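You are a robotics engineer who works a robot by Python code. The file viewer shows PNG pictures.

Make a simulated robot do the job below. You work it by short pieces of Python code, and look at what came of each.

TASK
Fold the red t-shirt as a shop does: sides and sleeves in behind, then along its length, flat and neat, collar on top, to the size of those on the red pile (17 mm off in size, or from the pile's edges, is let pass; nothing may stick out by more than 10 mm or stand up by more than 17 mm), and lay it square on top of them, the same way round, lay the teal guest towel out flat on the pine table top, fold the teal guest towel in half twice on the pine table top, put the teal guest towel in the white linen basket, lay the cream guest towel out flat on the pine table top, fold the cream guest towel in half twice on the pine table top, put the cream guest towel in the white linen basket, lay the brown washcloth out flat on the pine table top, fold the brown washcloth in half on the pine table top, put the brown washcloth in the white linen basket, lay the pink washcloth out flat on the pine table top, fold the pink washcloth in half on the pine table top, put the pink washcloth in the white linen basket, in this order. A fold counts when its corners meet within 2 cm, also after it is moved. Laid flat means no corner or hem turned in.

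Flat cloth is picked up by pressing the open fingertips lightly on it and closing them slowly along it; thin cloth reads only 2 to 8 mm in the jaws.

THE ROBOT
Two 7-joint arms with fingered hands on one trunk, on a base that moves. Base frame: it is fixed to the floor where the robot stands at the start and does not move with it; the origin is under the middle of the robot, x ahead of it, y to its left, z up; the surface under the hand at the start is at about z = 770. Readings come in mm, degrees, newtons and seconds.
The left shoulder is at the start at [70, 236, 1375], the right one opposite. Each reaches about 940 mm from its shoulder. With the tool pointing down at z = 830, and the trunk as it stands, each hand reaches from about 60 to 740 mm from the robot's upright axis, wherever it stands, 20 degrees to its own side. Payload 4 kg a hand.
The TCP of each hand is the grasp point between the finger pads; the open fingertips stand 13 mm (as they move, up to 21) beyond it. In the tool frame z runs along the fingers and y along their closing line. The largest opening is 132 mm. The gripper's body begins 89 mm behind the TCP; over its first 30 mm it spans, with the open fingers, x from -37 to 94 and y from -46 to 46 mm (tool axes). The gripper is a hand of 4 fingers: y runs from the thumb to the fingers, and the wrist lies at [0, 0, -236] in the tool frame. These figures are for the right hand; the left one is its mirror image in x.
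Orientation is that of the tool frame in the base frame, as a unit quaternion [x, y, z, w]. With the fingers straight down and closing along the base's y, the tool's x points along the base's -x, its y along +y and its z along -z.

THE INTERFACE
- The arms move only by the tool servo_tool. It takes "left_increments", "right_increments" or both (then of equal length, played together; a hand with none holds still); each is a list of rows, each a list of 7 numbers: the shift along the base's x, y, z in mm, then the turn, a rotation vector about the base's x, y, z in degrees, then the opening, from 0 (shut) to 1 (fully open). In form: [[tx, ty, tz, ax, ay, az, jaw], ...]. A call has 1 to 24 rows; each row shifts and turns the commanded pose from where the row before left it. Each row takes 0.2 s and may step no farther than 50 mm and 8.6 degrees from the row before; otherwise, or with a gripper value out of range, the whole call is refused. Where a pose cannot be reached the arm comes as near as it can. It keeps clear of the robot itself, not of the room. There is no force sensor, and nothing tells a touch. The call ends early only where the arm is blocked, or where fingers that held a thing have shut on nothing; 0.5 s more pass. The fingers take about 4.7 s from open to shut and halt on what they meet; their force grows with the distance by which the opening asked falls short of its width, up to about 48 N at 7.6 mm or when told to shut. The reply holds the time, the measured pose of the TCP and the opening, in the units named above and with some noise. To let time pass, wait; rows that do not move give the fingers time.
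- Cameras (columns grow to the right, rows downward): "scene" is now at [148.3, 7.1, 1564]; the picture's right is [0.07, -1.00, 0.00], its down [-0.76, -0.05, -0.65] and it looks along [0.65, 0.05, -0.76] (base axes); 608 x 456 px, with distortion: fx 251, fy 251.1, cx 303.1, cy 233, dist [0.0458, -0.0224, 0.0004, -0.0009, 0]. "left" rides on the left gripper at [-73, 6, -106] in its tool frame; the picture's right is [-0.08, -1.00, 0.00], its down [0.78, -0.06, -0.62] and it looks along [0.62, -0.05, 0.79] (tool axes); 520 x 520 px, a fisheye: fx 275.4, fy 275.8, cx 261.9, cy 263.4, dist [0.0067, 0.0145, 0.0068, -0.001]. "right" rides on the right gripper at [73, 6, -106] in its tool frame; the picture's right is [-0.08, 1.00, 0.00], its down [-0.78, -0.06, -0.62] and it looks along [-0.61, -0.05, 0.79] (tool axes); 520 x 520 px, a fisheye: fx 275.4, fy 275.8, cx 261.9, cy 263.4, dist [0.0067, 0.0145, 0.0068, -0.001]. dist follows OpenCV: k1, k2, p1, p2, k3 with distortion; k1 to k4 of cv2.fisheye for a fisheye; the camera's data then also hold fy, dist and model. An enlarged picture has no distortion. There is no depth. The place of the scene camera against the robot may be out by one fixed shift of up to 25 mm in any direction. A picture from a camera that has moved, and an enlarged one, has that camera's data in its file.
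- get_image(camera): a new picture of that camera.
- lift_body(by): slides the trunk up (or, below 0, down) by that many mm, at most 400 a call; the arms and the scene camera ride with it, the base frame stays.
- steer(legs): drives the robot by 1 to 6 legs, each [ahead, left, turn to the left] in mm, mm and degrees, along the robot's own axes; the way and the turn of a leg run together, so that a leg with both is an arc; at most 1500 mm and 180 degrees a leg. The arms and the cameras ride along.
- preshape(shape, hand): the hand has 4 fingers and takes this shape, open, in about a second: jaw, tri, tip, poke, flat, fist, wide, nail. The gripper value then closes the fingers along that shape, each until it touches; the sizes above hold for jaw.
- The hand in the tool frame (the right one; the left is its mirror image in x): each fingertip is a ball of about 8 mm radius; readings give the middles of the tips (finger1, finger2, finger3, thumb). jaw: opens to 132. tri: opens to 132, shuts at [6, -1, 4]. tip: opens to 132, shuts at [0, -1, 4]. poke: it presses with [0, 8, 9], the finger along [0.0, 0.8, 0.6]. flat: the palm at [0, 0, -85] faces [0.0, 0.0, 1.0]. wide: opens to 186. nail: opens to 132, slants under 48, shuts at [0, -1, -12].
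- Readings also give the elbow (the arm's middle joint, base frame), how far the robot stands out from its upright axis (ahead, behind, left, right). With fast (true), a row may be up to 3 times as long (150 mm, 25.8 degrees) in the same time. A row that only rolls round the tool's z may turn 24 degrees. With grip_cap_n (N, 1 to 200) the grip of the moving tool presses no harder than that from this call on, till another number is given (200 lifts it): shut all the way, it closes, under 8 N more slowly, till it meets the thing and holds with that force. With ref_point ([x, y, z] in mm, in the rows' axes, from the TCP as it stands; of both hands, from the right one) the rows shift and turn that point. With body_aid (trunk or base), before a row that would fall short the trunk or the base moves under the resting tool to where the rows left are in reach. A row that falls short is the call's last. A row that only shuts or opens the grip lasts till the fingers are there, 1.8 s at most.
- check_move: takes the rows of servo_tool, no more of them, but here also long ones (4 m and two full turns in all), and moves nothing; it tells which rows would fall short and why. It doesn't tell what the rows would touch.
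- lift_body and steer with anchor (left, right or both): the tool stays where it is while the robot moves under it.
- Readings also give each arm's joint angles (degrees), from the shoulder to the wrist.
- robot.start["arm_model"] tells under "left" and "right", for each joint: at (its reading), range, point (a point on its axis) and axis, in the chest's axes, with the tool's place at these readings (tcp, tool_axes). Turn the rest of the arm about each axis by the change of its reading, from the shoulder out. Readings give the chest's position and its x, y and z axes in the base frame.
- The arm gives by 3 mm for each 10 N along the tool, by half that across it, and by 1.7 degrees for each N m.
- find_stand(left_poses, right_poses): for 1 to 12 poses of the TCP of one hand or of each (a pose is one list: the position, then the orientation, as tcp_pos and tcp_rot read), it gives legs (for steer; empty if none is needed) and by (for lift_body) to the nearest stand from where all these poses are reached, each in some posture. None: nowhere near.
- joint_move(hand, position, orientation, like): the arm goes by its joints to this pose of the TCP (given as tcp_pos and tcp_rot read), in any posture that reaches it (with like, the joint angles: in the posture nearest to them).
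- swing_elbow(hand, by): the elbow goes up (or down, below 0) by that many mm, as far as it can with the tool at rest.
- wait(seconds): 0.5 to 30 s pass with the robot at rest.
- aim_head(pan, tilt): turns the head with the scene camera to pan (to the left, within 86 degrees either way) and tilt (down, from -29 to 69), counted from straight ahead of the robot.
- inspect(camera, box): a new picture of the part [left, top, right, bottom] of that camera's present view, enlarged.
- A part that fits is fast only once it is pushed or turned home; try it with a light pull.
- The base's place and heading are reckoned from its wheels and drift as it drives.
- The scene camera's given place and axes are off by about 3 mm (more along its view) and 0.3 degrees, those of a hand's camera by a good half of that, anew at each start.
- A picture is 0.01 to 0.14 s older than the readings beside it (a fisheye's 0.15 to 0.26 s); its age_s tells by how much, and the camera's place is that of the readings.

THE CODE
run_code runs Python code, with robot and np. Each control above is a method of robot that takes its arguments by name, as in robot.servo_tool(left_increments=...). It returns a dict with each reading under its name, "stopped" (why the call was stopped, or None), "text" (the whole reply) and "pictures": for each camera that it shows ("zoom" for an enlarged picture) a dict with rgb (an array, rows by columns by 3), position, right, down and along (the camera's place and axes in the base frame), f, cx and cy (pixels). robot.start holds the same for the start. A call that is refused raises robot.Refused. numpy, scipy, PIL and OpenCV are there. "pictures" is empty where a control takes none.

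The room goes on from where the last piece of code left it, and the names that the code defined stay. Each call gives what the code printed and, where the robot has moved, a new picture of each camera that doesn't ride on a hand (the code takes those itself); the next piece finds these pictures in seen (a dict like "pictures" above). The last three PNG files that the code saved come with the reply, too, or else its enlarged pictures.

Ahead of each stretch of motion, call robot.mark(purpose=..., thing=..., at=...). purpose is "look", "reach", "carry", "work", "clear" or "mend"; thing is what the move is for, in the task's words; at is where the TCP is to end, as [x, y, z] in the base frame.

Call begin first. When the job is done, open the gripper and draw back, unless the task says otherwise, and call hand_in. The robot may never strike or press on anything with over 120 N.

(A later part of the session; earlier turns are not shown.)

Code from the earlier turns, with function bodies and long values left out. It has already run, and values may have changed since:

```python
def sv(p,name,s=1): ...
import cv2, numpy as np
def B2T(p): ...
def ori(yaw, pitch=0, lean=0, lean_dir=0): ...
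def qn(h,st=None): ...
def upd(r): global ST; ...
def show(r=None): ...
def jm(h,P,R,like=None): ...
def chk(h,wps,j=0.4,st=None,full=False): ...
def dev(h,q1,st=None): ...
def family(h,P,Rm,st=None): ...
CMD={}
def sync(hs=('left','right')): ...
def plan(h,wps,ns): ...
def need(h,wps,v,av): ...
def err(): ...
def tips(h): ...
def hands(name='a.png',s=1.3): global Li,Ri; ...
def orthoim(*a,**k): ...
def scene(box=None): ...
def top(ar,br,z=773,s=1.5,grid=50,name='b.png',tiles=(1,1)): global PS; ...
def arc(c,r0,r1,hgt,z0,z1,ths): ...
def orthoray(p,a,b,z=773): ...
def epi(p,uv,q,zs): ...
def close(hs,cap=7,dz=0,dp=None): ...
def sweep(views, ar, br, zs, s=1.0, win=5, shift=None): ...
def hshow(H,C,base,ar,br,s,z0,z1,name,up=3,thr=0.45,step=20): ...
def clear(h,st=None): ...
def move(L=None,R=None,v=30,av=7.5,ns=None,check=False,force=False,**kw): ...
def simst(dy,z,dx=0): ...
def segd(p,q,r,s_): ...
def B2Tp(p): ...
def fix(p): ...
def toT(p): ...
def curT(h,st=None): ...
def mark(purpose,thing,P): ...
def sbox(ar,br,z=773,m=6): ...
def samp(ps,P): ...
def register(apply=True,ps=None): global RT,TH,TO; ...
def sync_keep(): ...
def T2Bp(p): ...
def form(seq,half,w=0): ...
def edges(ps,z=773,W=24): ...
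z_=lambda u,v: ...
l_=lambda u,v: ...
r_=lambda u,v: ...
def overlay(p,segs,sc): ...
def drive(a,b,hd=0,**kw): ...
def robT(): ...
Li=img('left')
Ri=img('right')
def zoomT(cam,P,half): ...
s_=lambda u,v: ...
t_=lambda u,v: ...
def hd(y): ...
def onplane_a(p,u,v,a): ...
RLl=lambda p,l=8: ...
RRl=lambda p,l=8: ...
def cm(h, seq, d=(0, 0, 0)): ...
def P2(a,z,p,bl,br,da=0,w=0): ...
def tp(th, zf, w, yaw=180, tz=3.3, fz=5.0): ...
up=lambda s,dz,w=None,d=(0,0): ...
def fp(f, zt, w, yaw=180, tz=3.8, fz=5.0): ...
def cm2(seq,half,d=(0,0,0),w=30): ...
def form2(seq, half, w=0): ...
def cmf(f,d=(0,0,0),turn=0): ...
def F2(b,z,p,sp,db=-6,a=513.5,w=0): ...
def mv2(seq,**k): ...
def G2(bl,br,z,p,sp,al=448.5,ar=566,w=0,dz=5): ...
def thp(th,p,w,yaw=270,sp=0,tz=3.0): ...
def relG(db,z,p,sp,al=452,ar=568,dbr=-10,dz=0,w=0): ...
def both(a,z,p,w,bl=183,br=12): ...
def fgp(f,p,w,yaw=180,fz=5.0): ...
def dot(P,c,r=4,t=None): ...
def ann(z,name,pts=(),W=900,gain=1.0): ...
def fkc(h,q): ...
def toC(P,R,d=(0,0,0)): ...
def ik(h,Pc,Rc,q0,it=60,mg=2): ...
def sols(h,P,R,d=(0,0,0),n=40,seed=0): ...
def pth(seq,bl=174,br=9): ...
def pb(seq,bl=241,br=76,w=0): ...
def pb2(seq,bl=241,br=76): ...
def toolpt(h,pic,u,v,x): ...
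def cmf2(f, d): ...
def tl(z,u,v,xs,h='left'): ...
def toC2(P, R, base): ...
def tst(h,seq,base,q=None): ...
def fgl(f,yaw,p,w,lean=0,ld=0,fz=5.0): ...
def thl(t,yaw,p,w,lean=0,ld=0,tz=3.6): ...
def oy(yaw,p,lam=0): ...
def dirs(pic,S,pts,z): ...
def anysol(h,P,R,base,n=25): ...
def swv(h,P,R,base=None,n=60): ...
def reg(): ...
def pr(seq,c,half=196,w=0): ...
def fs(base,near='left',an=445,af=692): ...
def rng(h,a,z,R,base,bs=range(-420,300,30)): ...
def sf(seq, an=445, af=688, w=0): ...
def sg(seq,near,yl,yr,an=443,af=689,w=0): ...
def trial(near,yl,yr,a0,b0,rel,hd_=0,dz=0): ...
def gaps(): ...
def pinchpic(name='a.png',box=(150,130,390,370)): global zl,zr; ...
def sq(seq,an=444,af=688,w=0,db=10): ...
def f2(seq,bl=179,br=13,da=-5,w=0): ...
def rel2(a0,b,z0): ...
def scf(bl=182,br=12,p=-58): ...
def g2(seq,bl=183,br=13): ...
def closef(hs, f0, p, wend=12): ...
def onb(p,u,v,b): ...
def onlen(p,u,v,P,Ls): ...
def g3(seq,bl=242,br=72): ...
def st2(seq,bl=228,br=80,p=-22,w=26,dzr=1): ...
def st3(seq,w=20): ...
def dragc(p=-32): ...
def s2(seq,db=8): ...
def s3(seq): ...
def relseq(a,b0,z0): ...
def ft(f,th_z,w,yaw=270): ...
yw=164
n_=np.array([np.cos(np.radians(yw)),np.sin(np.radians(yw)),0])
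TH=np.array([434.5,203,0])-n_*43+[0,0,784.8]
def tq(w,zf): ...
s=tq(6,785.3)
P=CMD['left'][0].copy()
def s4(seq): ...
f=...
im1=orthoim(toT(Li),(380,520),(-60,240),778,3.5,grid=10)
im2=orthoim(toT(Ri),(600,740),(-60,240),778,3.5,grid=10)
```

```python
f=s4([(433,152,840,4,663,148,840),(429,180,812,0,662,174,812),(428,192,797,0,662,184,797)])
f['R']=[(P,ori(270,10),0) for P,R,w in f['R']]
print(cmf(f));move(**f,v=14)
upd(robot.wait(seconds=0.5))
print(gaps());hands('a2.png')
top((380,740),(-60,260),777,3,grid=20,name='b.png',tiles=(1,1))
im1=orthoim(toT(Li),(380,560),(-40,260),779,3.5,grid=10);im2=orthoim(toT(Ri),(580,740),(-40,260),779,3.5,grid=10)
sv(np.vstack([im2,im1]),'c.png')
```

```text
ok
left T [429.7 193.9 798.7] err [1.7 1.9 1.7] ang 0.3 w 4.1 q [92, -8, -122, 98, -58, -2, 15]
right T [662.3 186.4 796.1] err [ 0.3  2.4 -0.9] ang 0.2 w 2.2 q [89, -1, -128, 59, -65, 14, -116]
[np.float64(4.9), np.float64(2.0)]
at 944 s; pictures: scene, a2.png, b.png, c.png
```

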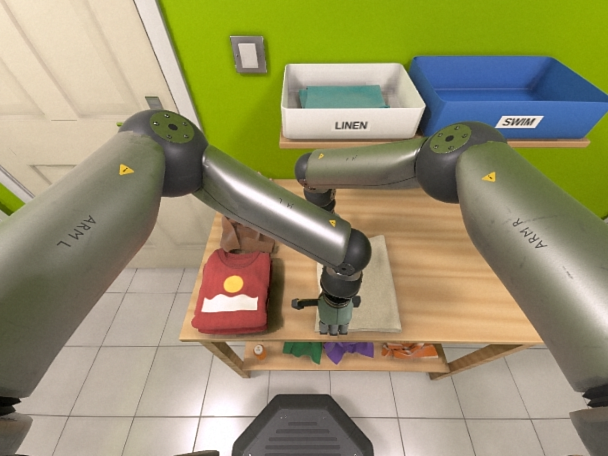

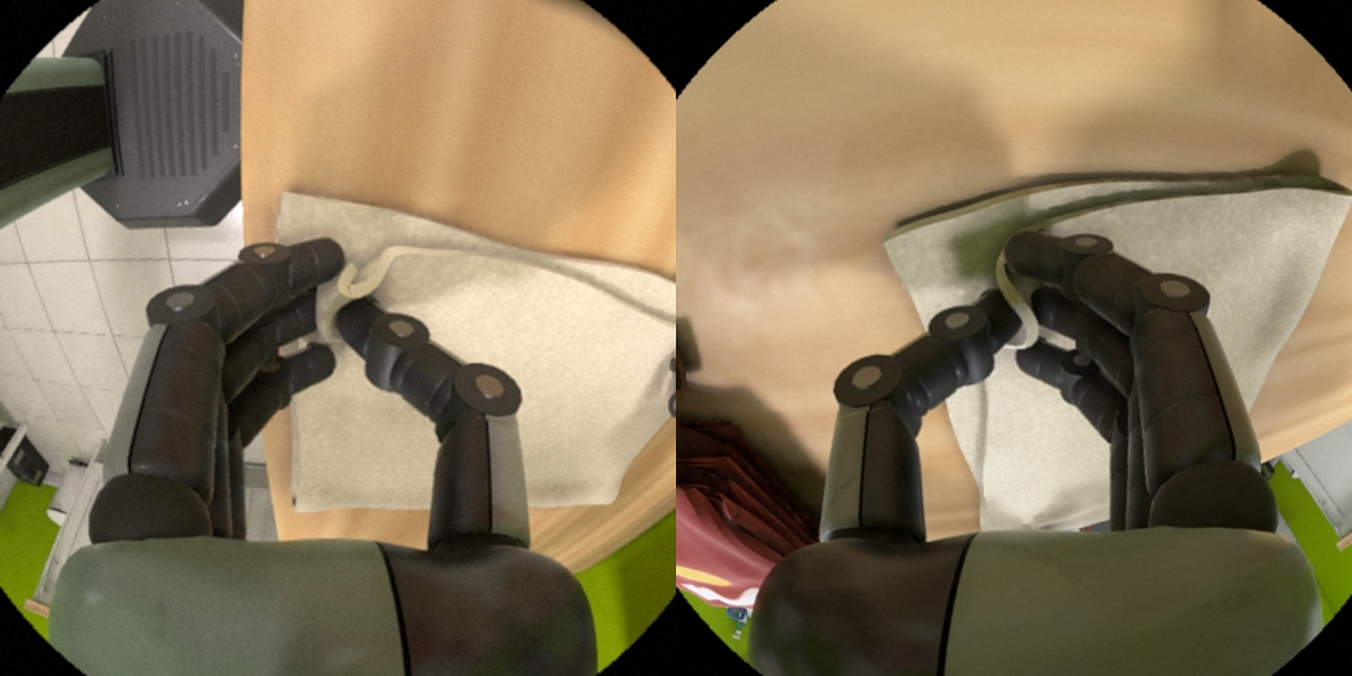

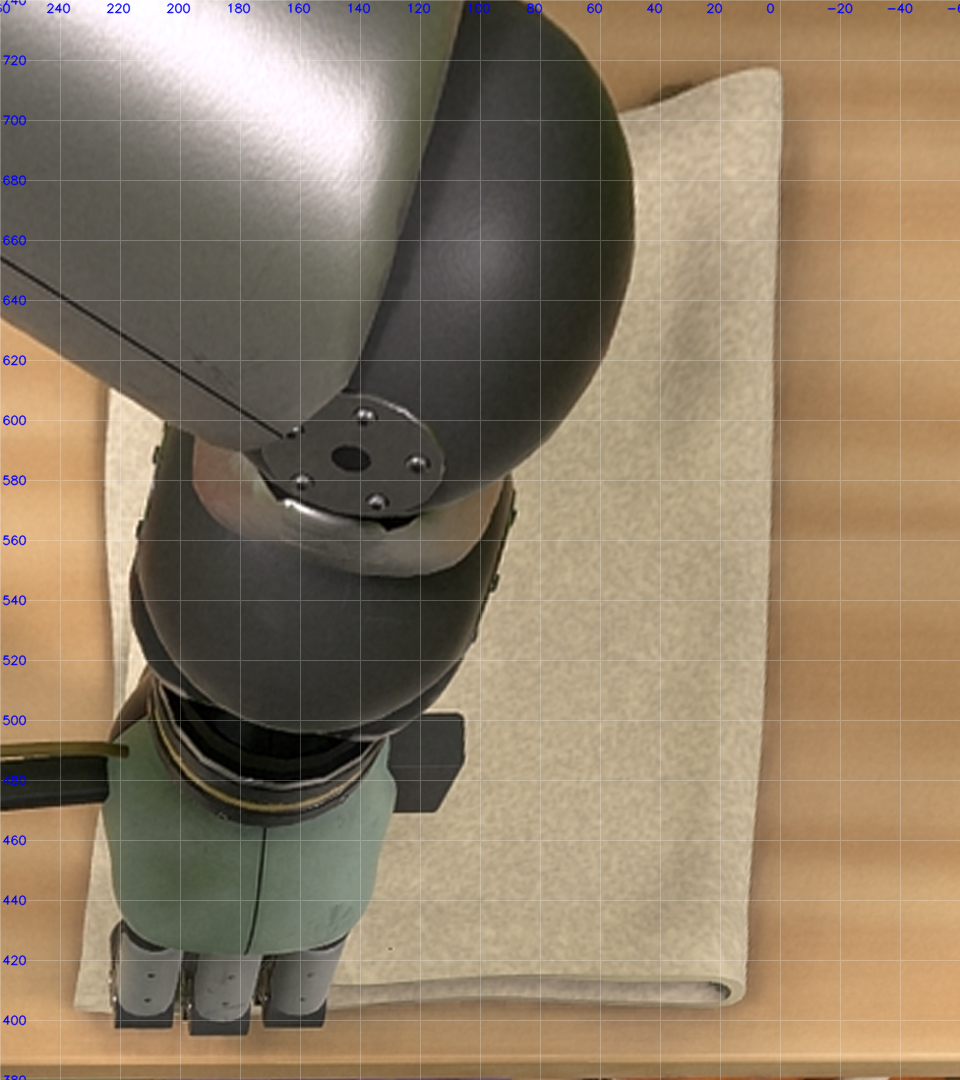

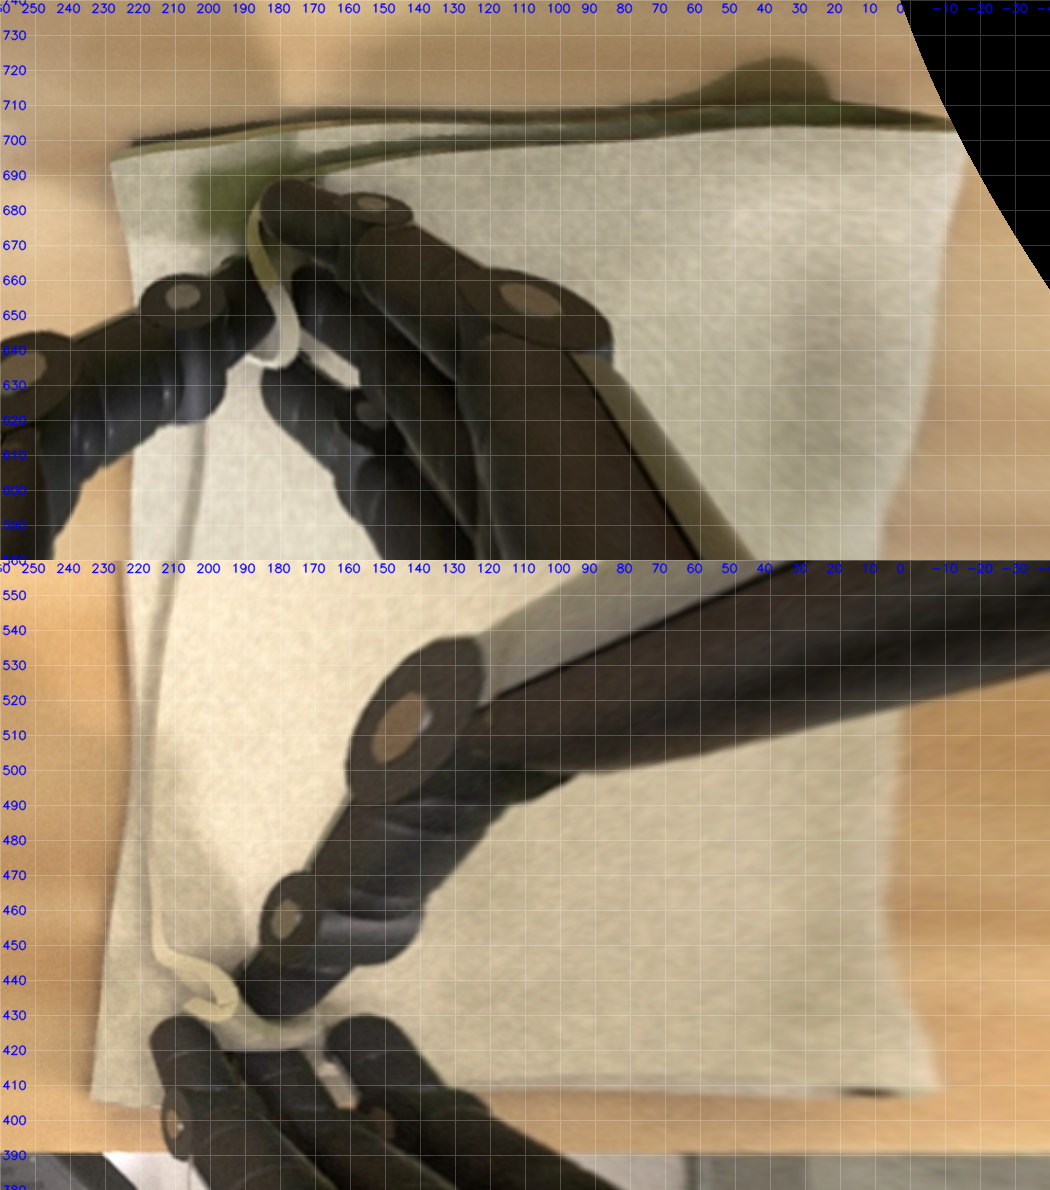

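```python
move(L=[(np.array([427,206,796]),ori(180,0),0)],R=[(np.array([665,200,797]),ori(270,10),0)],ns=[4])
upd(robot.wait(seconds=0.5))
print(gaps());hands('a2.png')
top((380,740),(-40,280),777,3,grid=20,name='b.png',tiles=(1,1))
im1=orthoim(toT(Li),(380,560),(140,280),779,5,grid=10);im2=orthoim(toT(Ri),(560,740),(140,280),779,5,grid=10)
sv(np.hstack([im1,im2]),'c.png')
```

```text
left T [428.9 207.2 797.9] err [1.9 1.2 1.9] ang 0.2 w 4.1 q [92, -6, -122, 101, -58, -4, 15]
right T [665.7 203.1 796.8] err [ 0.7  3.1 -0.2] ang 0.3 w 2.2 q [89, -4, -129, 55, -65, 15, -116]
[np.float64(4.9), np.float64(2.0)]
at 946 s; pictures: scene, a2.png, b.png, c.png
```

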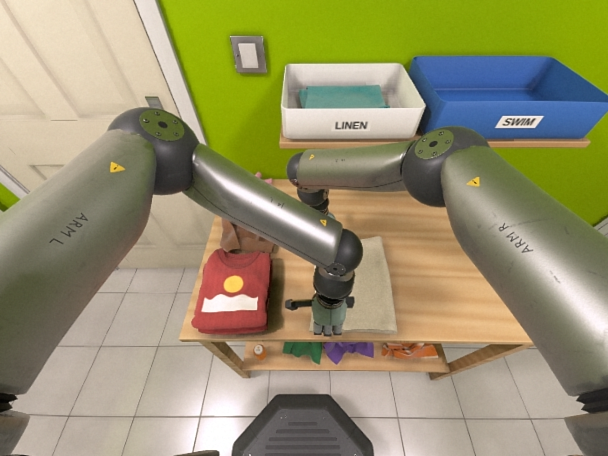

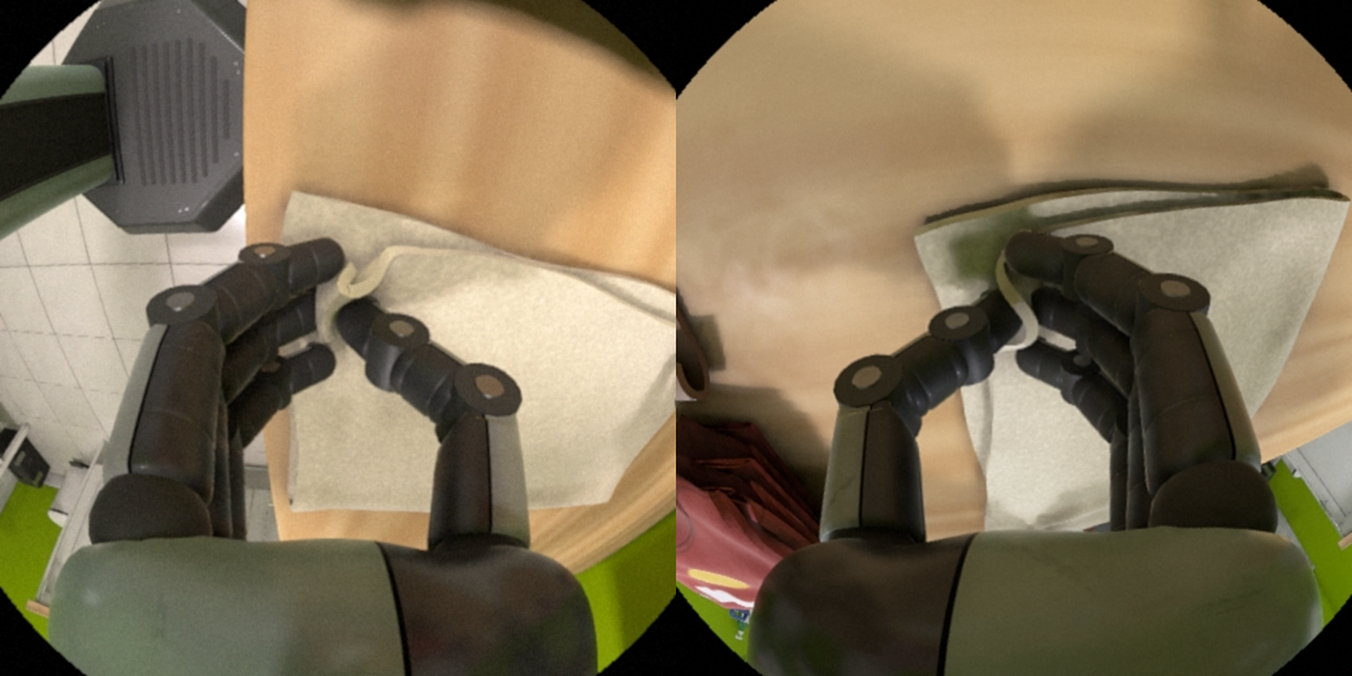

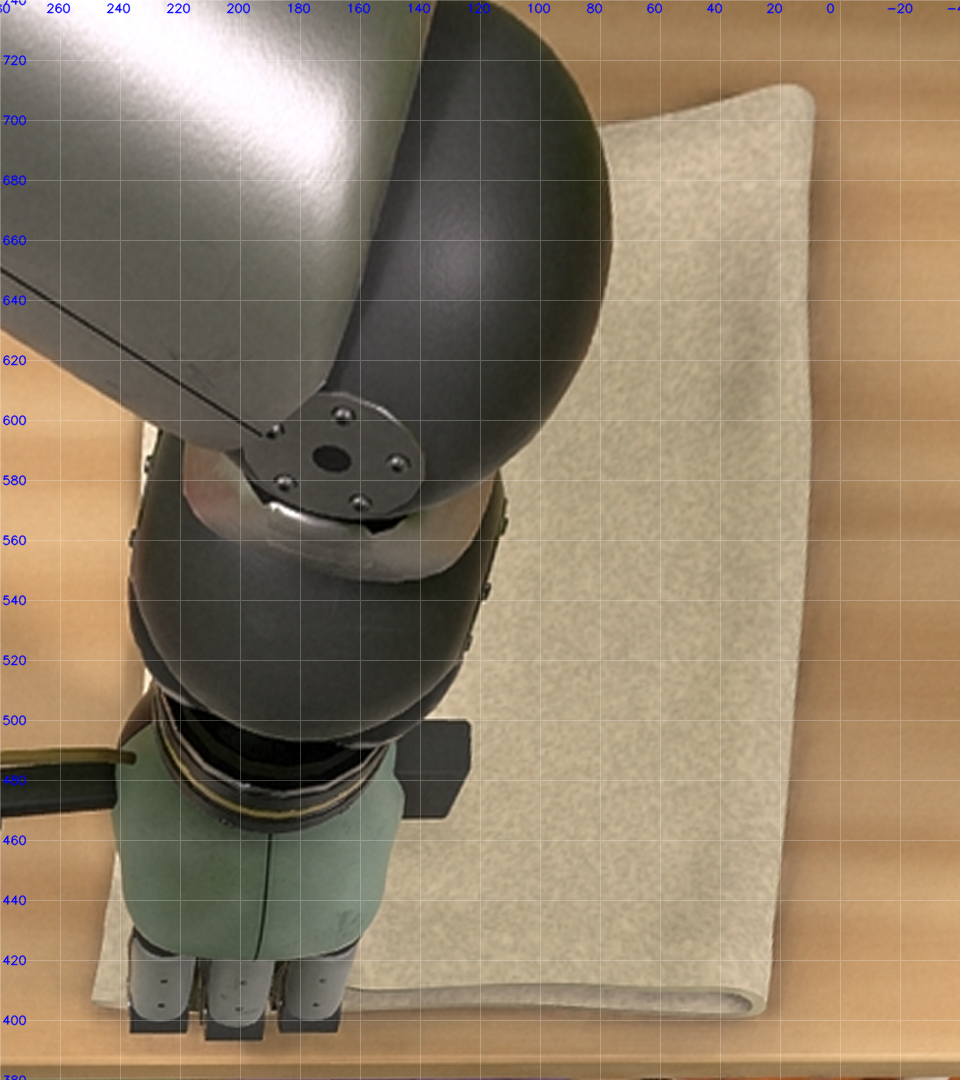

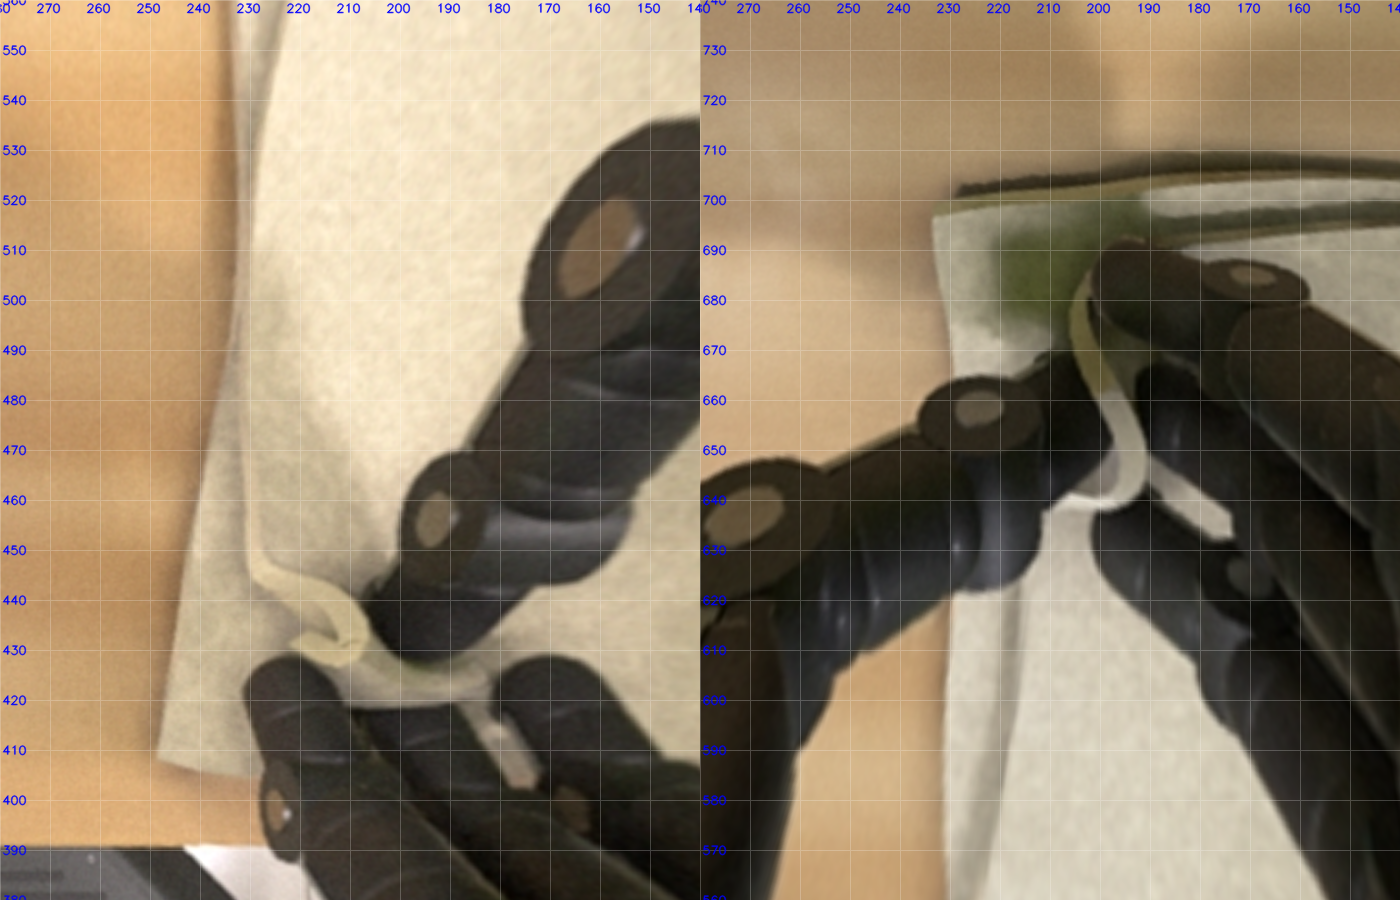

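```python
show()
print(robT())
hands('a.png')
top((380,740),(-30,300),z=778,s=2.6,grid=50,name='b.png')
```

```text
t 945.7 stopped None base [70.2, 269.5, -1.1] chest [75.9, 267.3, 1269.3]
left T [428.8 207.1 797.9] y [-1.0, 0.0, 0.0] z [-0.0, -0.0, -1.0] w 4.1 q [92.3, -6.5, -122.3, 100.5, -57.5, -3.4, 15.0] elb [ 475.   442.2 1266.1]
right T [665.7 202.9 796.7] y [-0.0, -0.98, 0.18] z [0.0, -0.18, -0.98] w 2.2 q [88.6, -4.3, -128.7, 55.2, -65.4, 15.0, -116.2] elb [ 478.8   88.1 1241.9]
[ 57.8 269.6   0.5]
at 946 s; pictures: a.png, b.png
```

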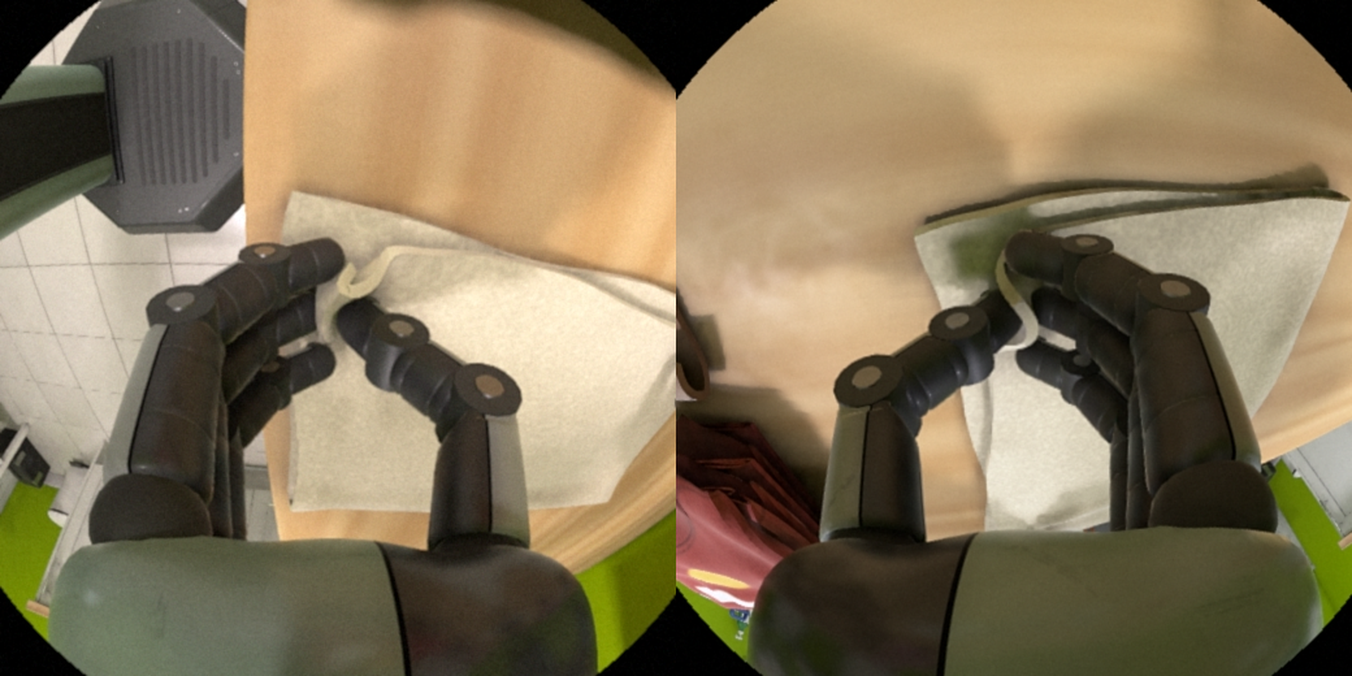

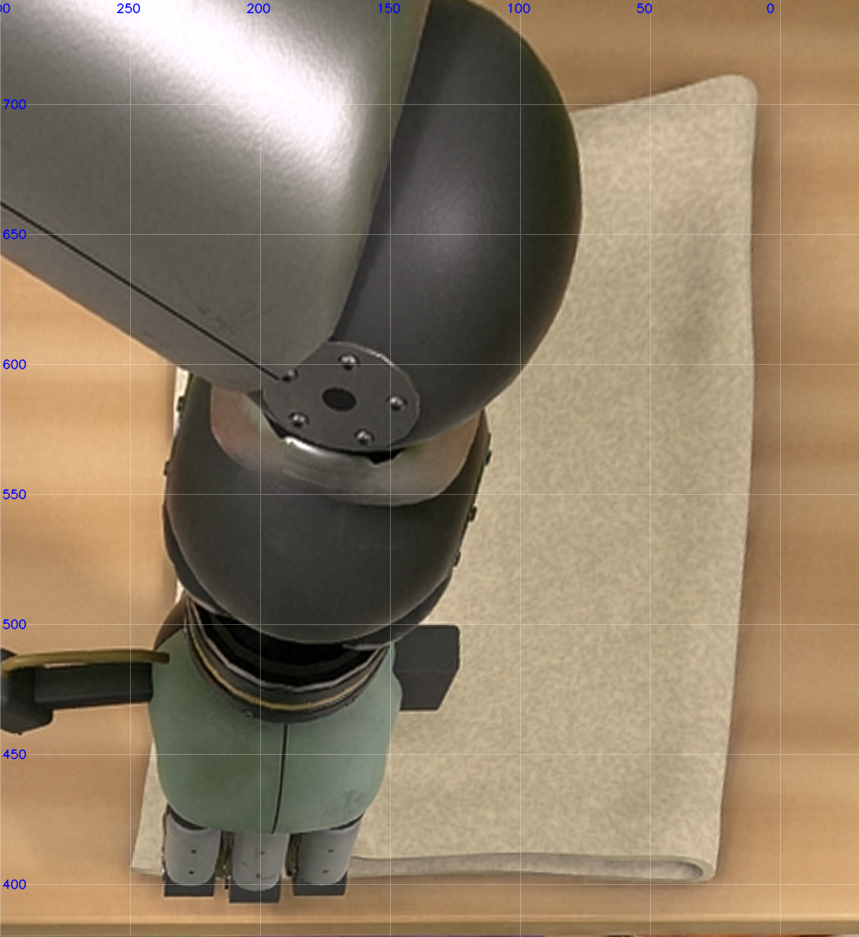

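```python
print(CMD['left'][0],CMD['right'][0],CMD['left'][2],CMD['right'][2],gaps())
print(tips('left'),tips('right'))
```

```text
[427. 206. 796.] [665. 200. 797.] 0.0 0.0 [np.float64(4.9), np.float64(2.0)]
[[421.2 229.9 793.7]
 [417.  206.7 792.1]
 [423.8 183.7 794.2]
 [437.9 207.4 795.7]] [[689.2 197.1 795.2]
 [665.7 189.9 792.2]
 [643.  197.1 793.9]
 [665.6 208.5 793.9]]
at 946 s; pictures: none, as the robot has not moved
```

```python
zl=zoomT('left',[430,225,790],75);zr=zoomT('right',[675,225,790],75)
sv(np.hstack([zl['rgb'],zr['rgb']]),'a.png',1.3)
a1=orthoim([toT(Li),zl],(380,560),(160,280),779,4,grid=20)
a2=orthoim([toT(Ri),zr],(540,720),(160,280),779,4,grid=20)
sv(np.hstack([a1,a2]),'b.png',1.2)
```

```text
at 946 s; pictures: a.png, b.png
```

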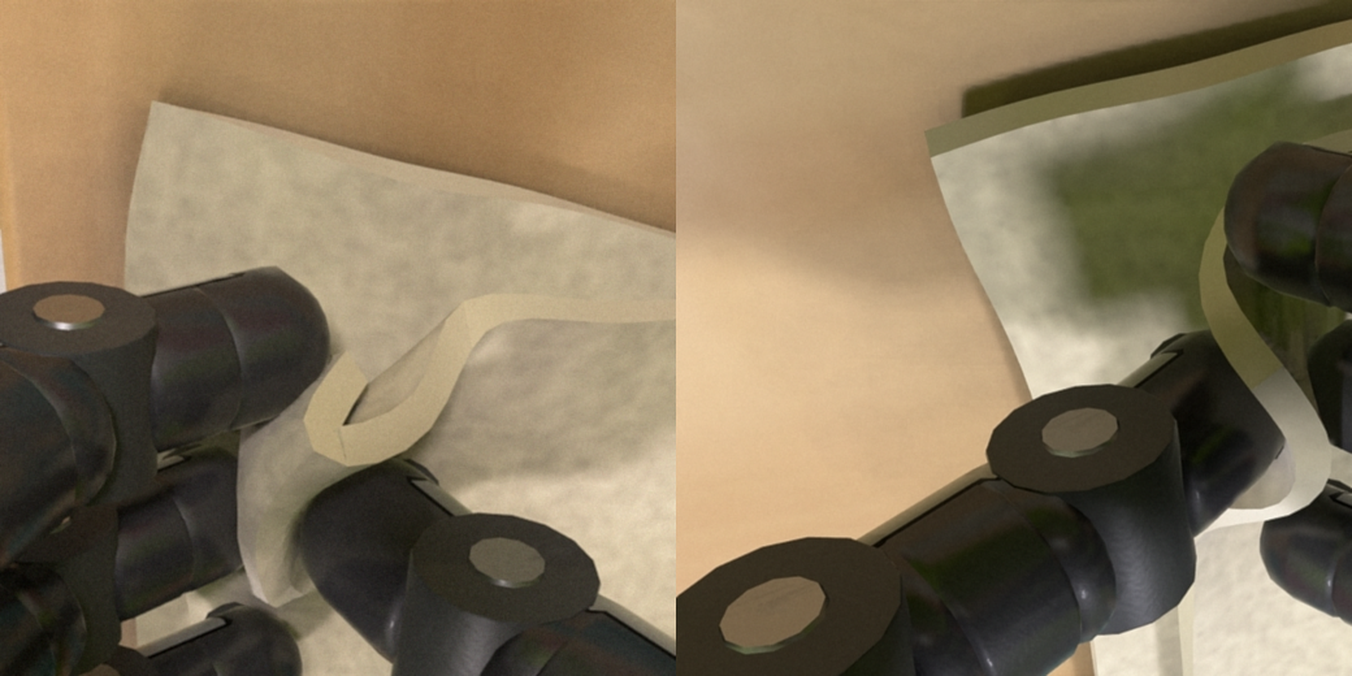

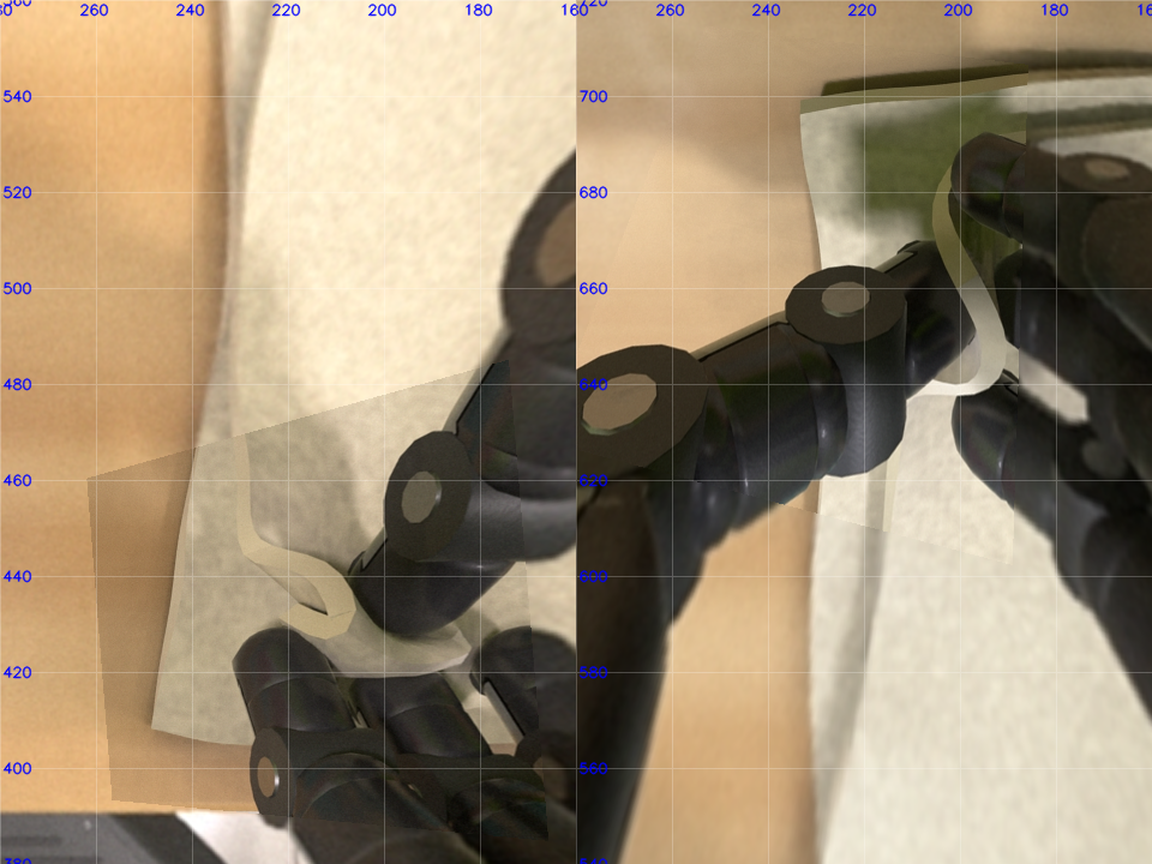

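```python
RL0=CMD['left'][1].copy();RR0=CMD['right'][1].copy()
mark('work','cream guest towel',[427,197,850])
r=move(L=[([427,202,822],RL0,0),([427,196,850],RL0,0)],R=[([665,194,822],RR0,0),([665,186,850],RR0,0)],v=10)
upd(robot.wait(seconds=0.5));show();print(gaps())
hands('a.png')
top((380,740),(-30,300),z=778,s=2.6,grid=50,name='b.png')
a1=orthoim([toT(Li)],(380,560),(0,280),777,3,grid=20)
a2=orthoim([toT(Ri)],(560,740),(0,280),777,3,grid=20)
sv(np.vstack([a2,a1]),'c.png',1.0)
```

```text
left T [428.8 197.  852.6] err [1.8 1.  2.6] ang 0.2 w 4.1 q [98, -6, -116, 104, -62, 1, 18]
right T [666.  187.9 849.5] err [ 1.   1.9 -0.5] ang 0.2 w 2.2 q [95, 0, -126, 64, -69, 15, -115]
t 947.8 stopped None base [70.2, 269.5, -1.2] chest [75.9, 267.1, 1269.3]
left T [428.9 197.2 852.2] y [-1.0, 0.0, 0.0] z [-0.0, -0.0, -1.0] w 4.1 q [97.5, -5.9, -116.5, 104.1, -61.8, 0.9, 18.0] elb [ 473.9  445.3 1300.9]
right T [666.  188.  849.2] y [-0.0, -0.98, 0.18] z [0.0, -0.18, -0.98] w 2.2 q [95.1, 0.4, -125.7, 63.7, -68.7, 15.2, -115.1] elb [ 482.3   60.1 1282.2]
[np.float64(4.9), np.float64(2.0)]
at 948 s; pictures: scene, a.png, b.png, c.png
```

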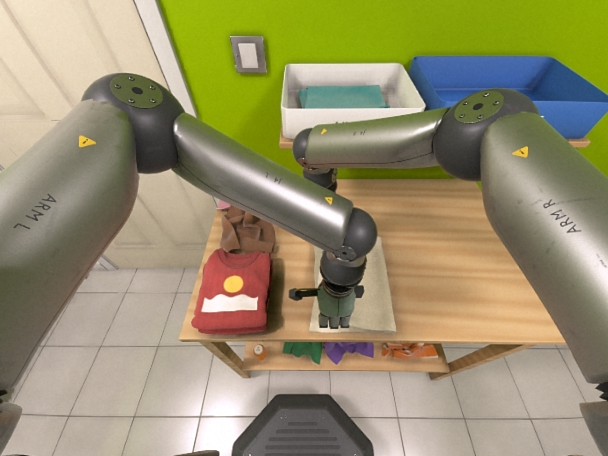

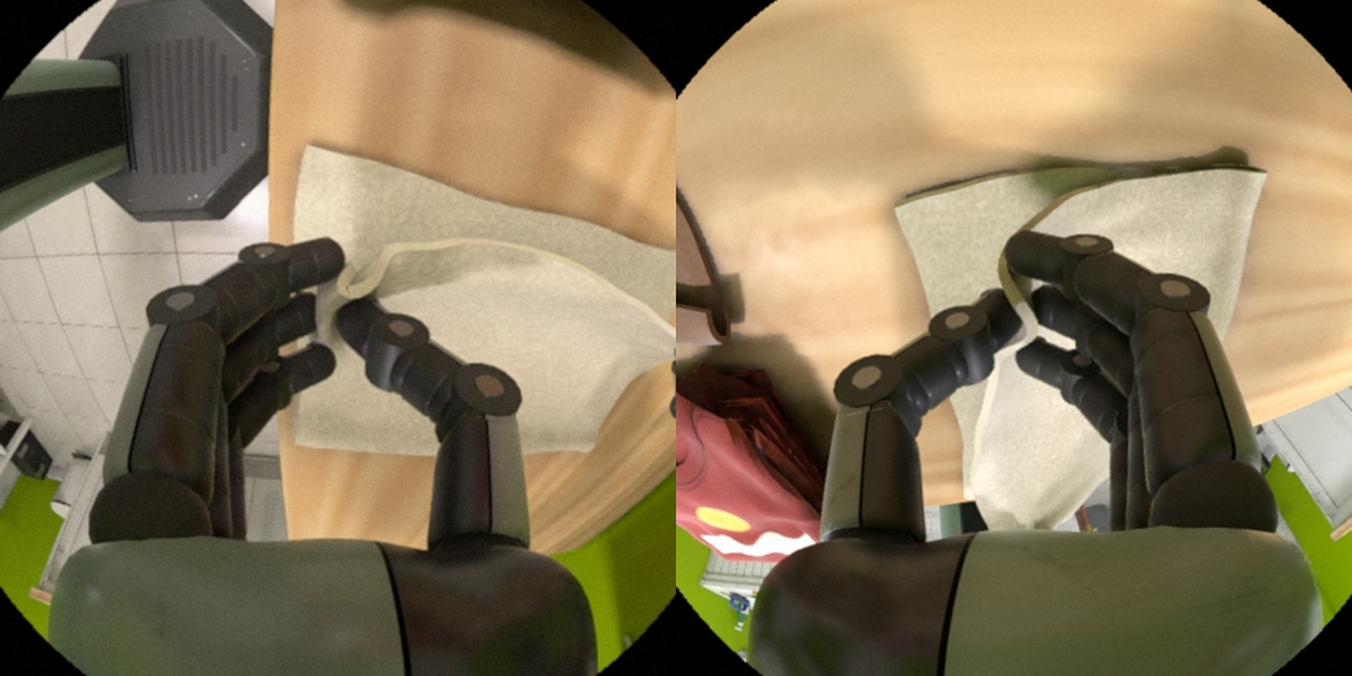

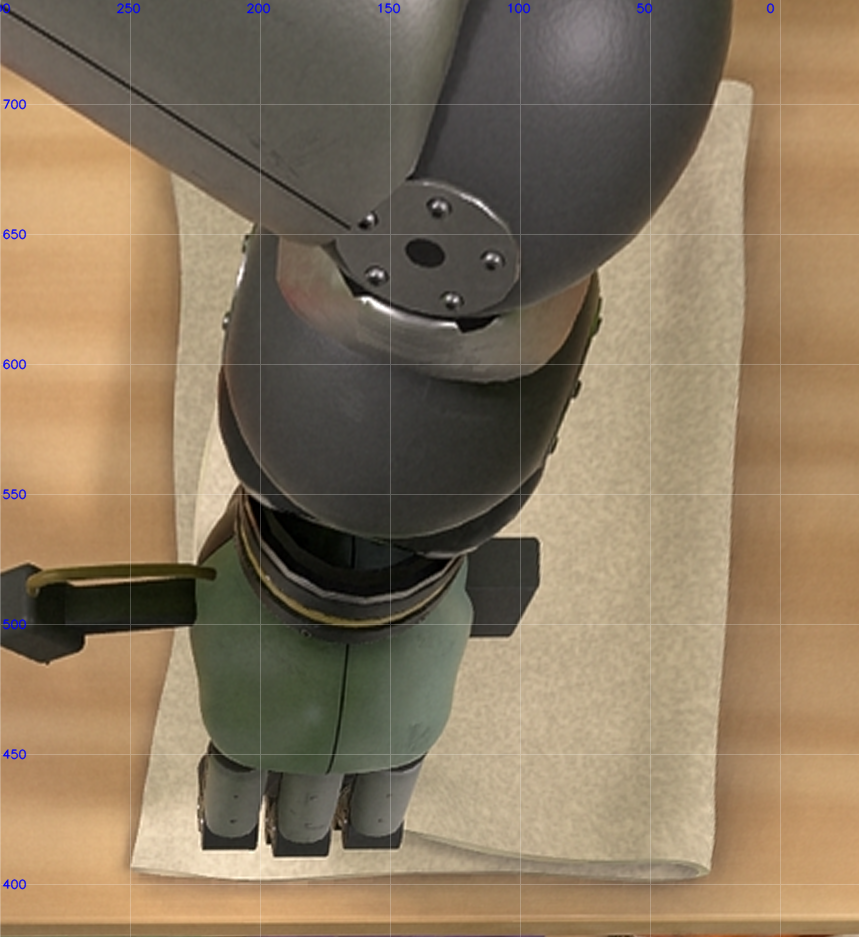

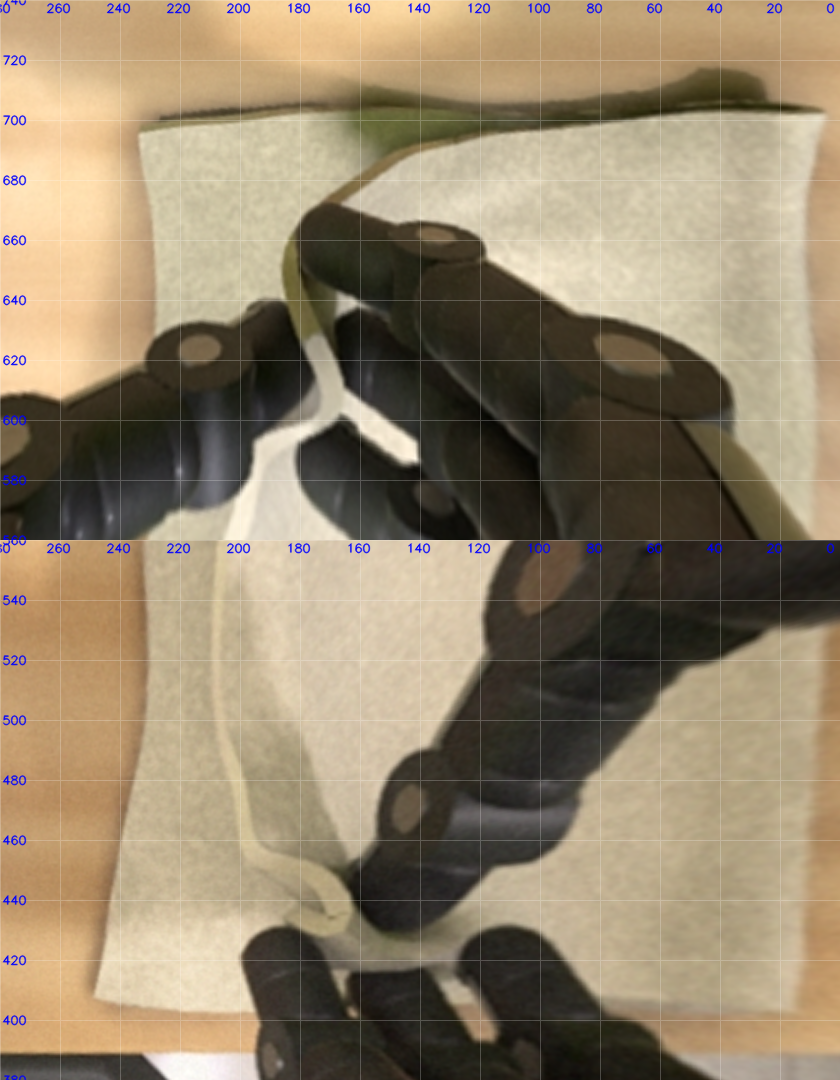

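```python
mark('work','cream guest towel',[427,200,868])
r=move(L=[([427,199,868],RL0,0)],R=[([665,181,864],RR0,0)],v=7)
upd(robot.wait(seconds=0.5));print(gaps())
hands('a.png')
top((380,740),(-30,300),z=778,s=2.6,grid=50,name='b.png')
a1=orthoim([toT(Li)],(380,560),(0,280),777,3,grid=20)
a2=orthoim([toT(Ri)],(560,740),(0,280),777,3,grid=20)
sv(np.vstack([a2,a1]),'c.png',1.0)
```

```text
left T [428.9 199.9 870.3] err [1.9 0.9 2.3] ang 0.2 w 4.1 q [99, -5, -115, 106, -63, 2, 19]
right T [665.7 183.9 863.4] err [ 0.7  2.9 -0.6] ang 0.2 w 2.2 q [97, 2, -125, 66, -70, 16, -115]
[np.float64(4.9), np.float64(2.0)]
at 949 s; pictures: scene, a.png, b.png, c.png
```

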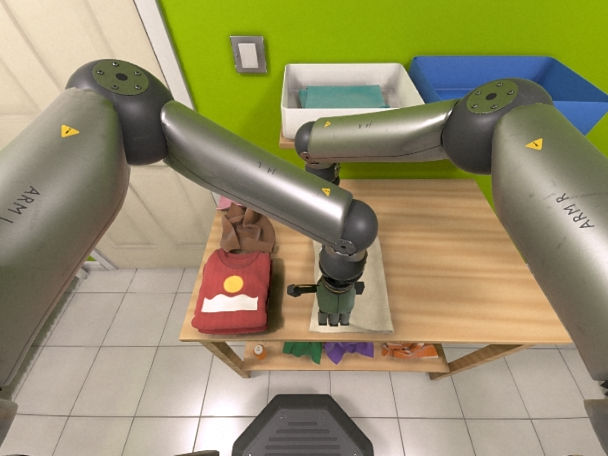

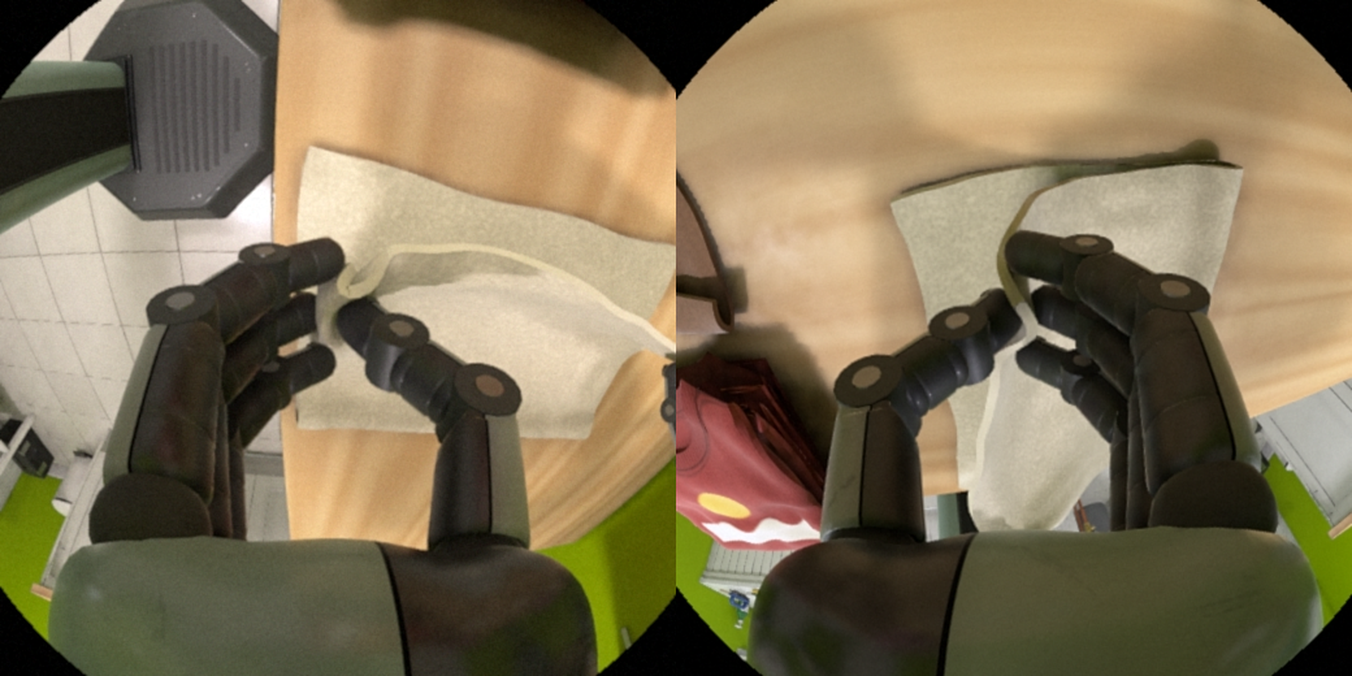

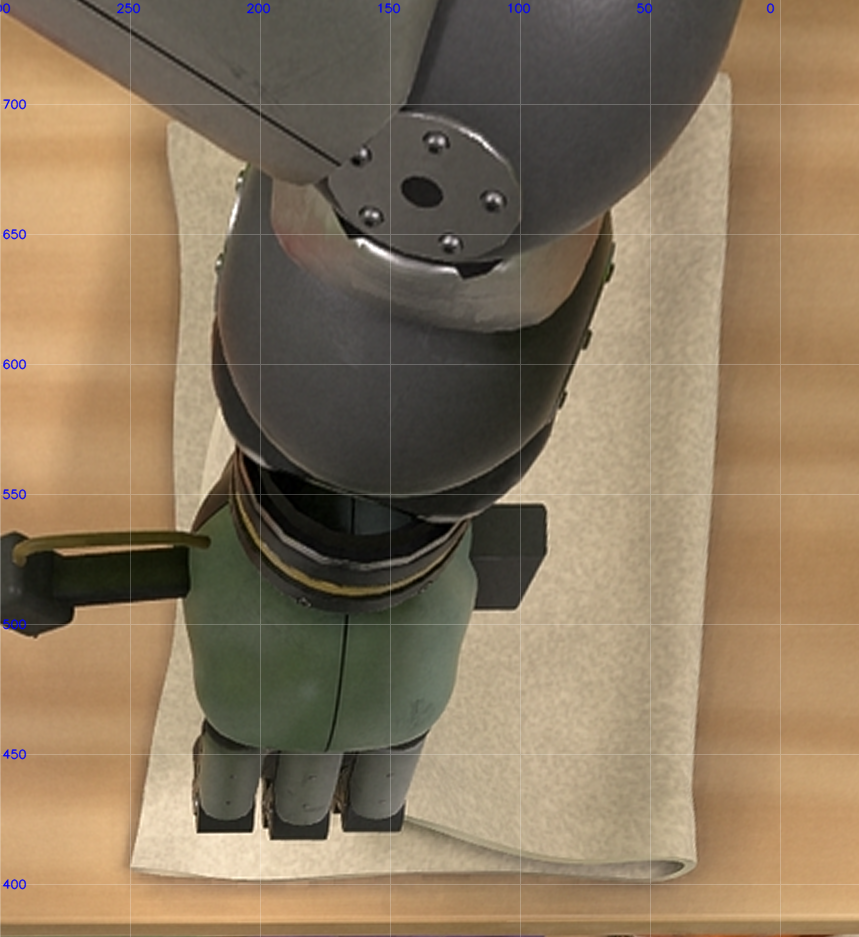

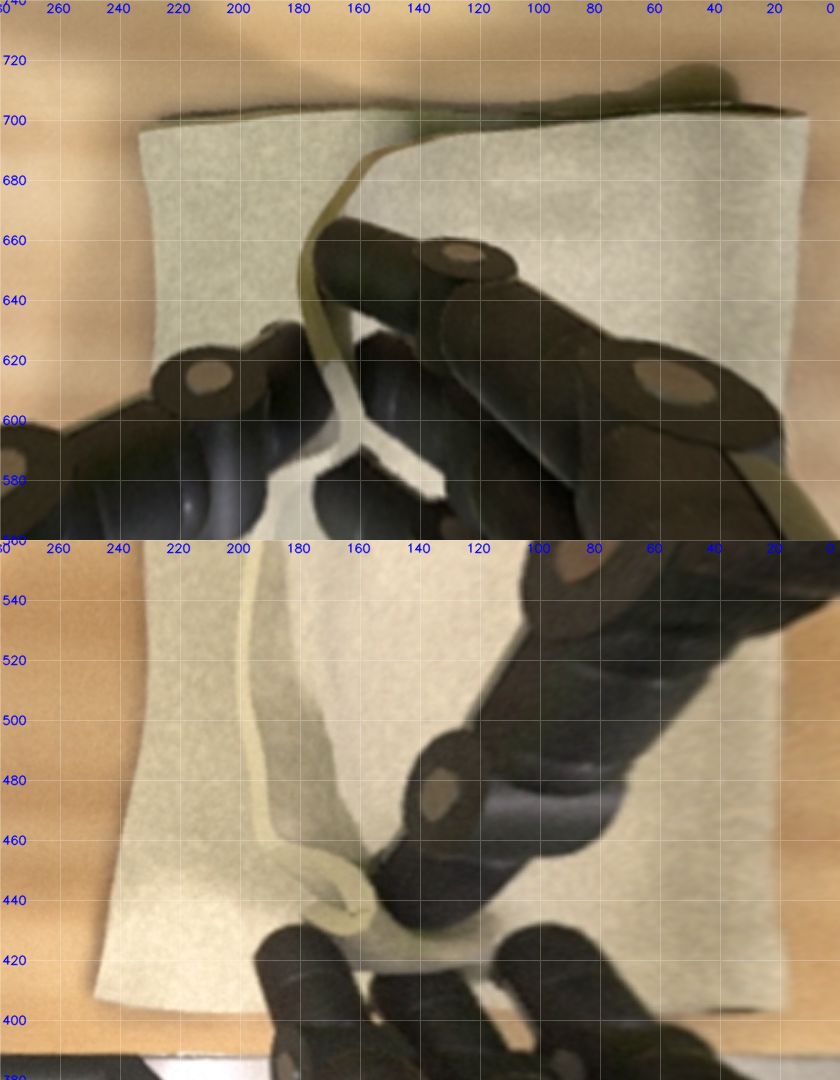

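```python
mark('work','cream guest towel',[427,220,797])
r=move(L=[([427,205,845],RL0,0),([427,214,820],RL0,0),([427,220,796],RL0,0)],R=[([665,187,842],RR0,0),([665,198,818],RR0,0),([665,207,797],RR0,0)],v=10)
upd(robot.wait(seconds=0.5));print(gaps())
hands('a.png')
top((380,740),(-30,300),z=778,s=2.6,grid=50,name='b.png')
a1=orthoim([toT(Li)],(380,560),(0,280),779,3,grid=20)
a2=orthoim([toT(Ri)],(560,740),(0,280),779,3,grid=20)
sv(np.vstack([a2,a1]),'c.png',1.0)
```

```text
left T [428.9 221.6 797.9] err [1.9 1.6 1.9] ang 0.2 w 4.1 q [92, -4, -122, 103, -58, -4, 15]
right T [665.8 209.3 796.7] err [ 0.8  2.3 -0.3] ang 0.3 w 2.2 q [89, -5, -129, 54, -66, 15, -116]
[np.float64(4.9), np.float64(2.0)]
at 952 s; pictures: scene, a.png, b.png, c.png
```

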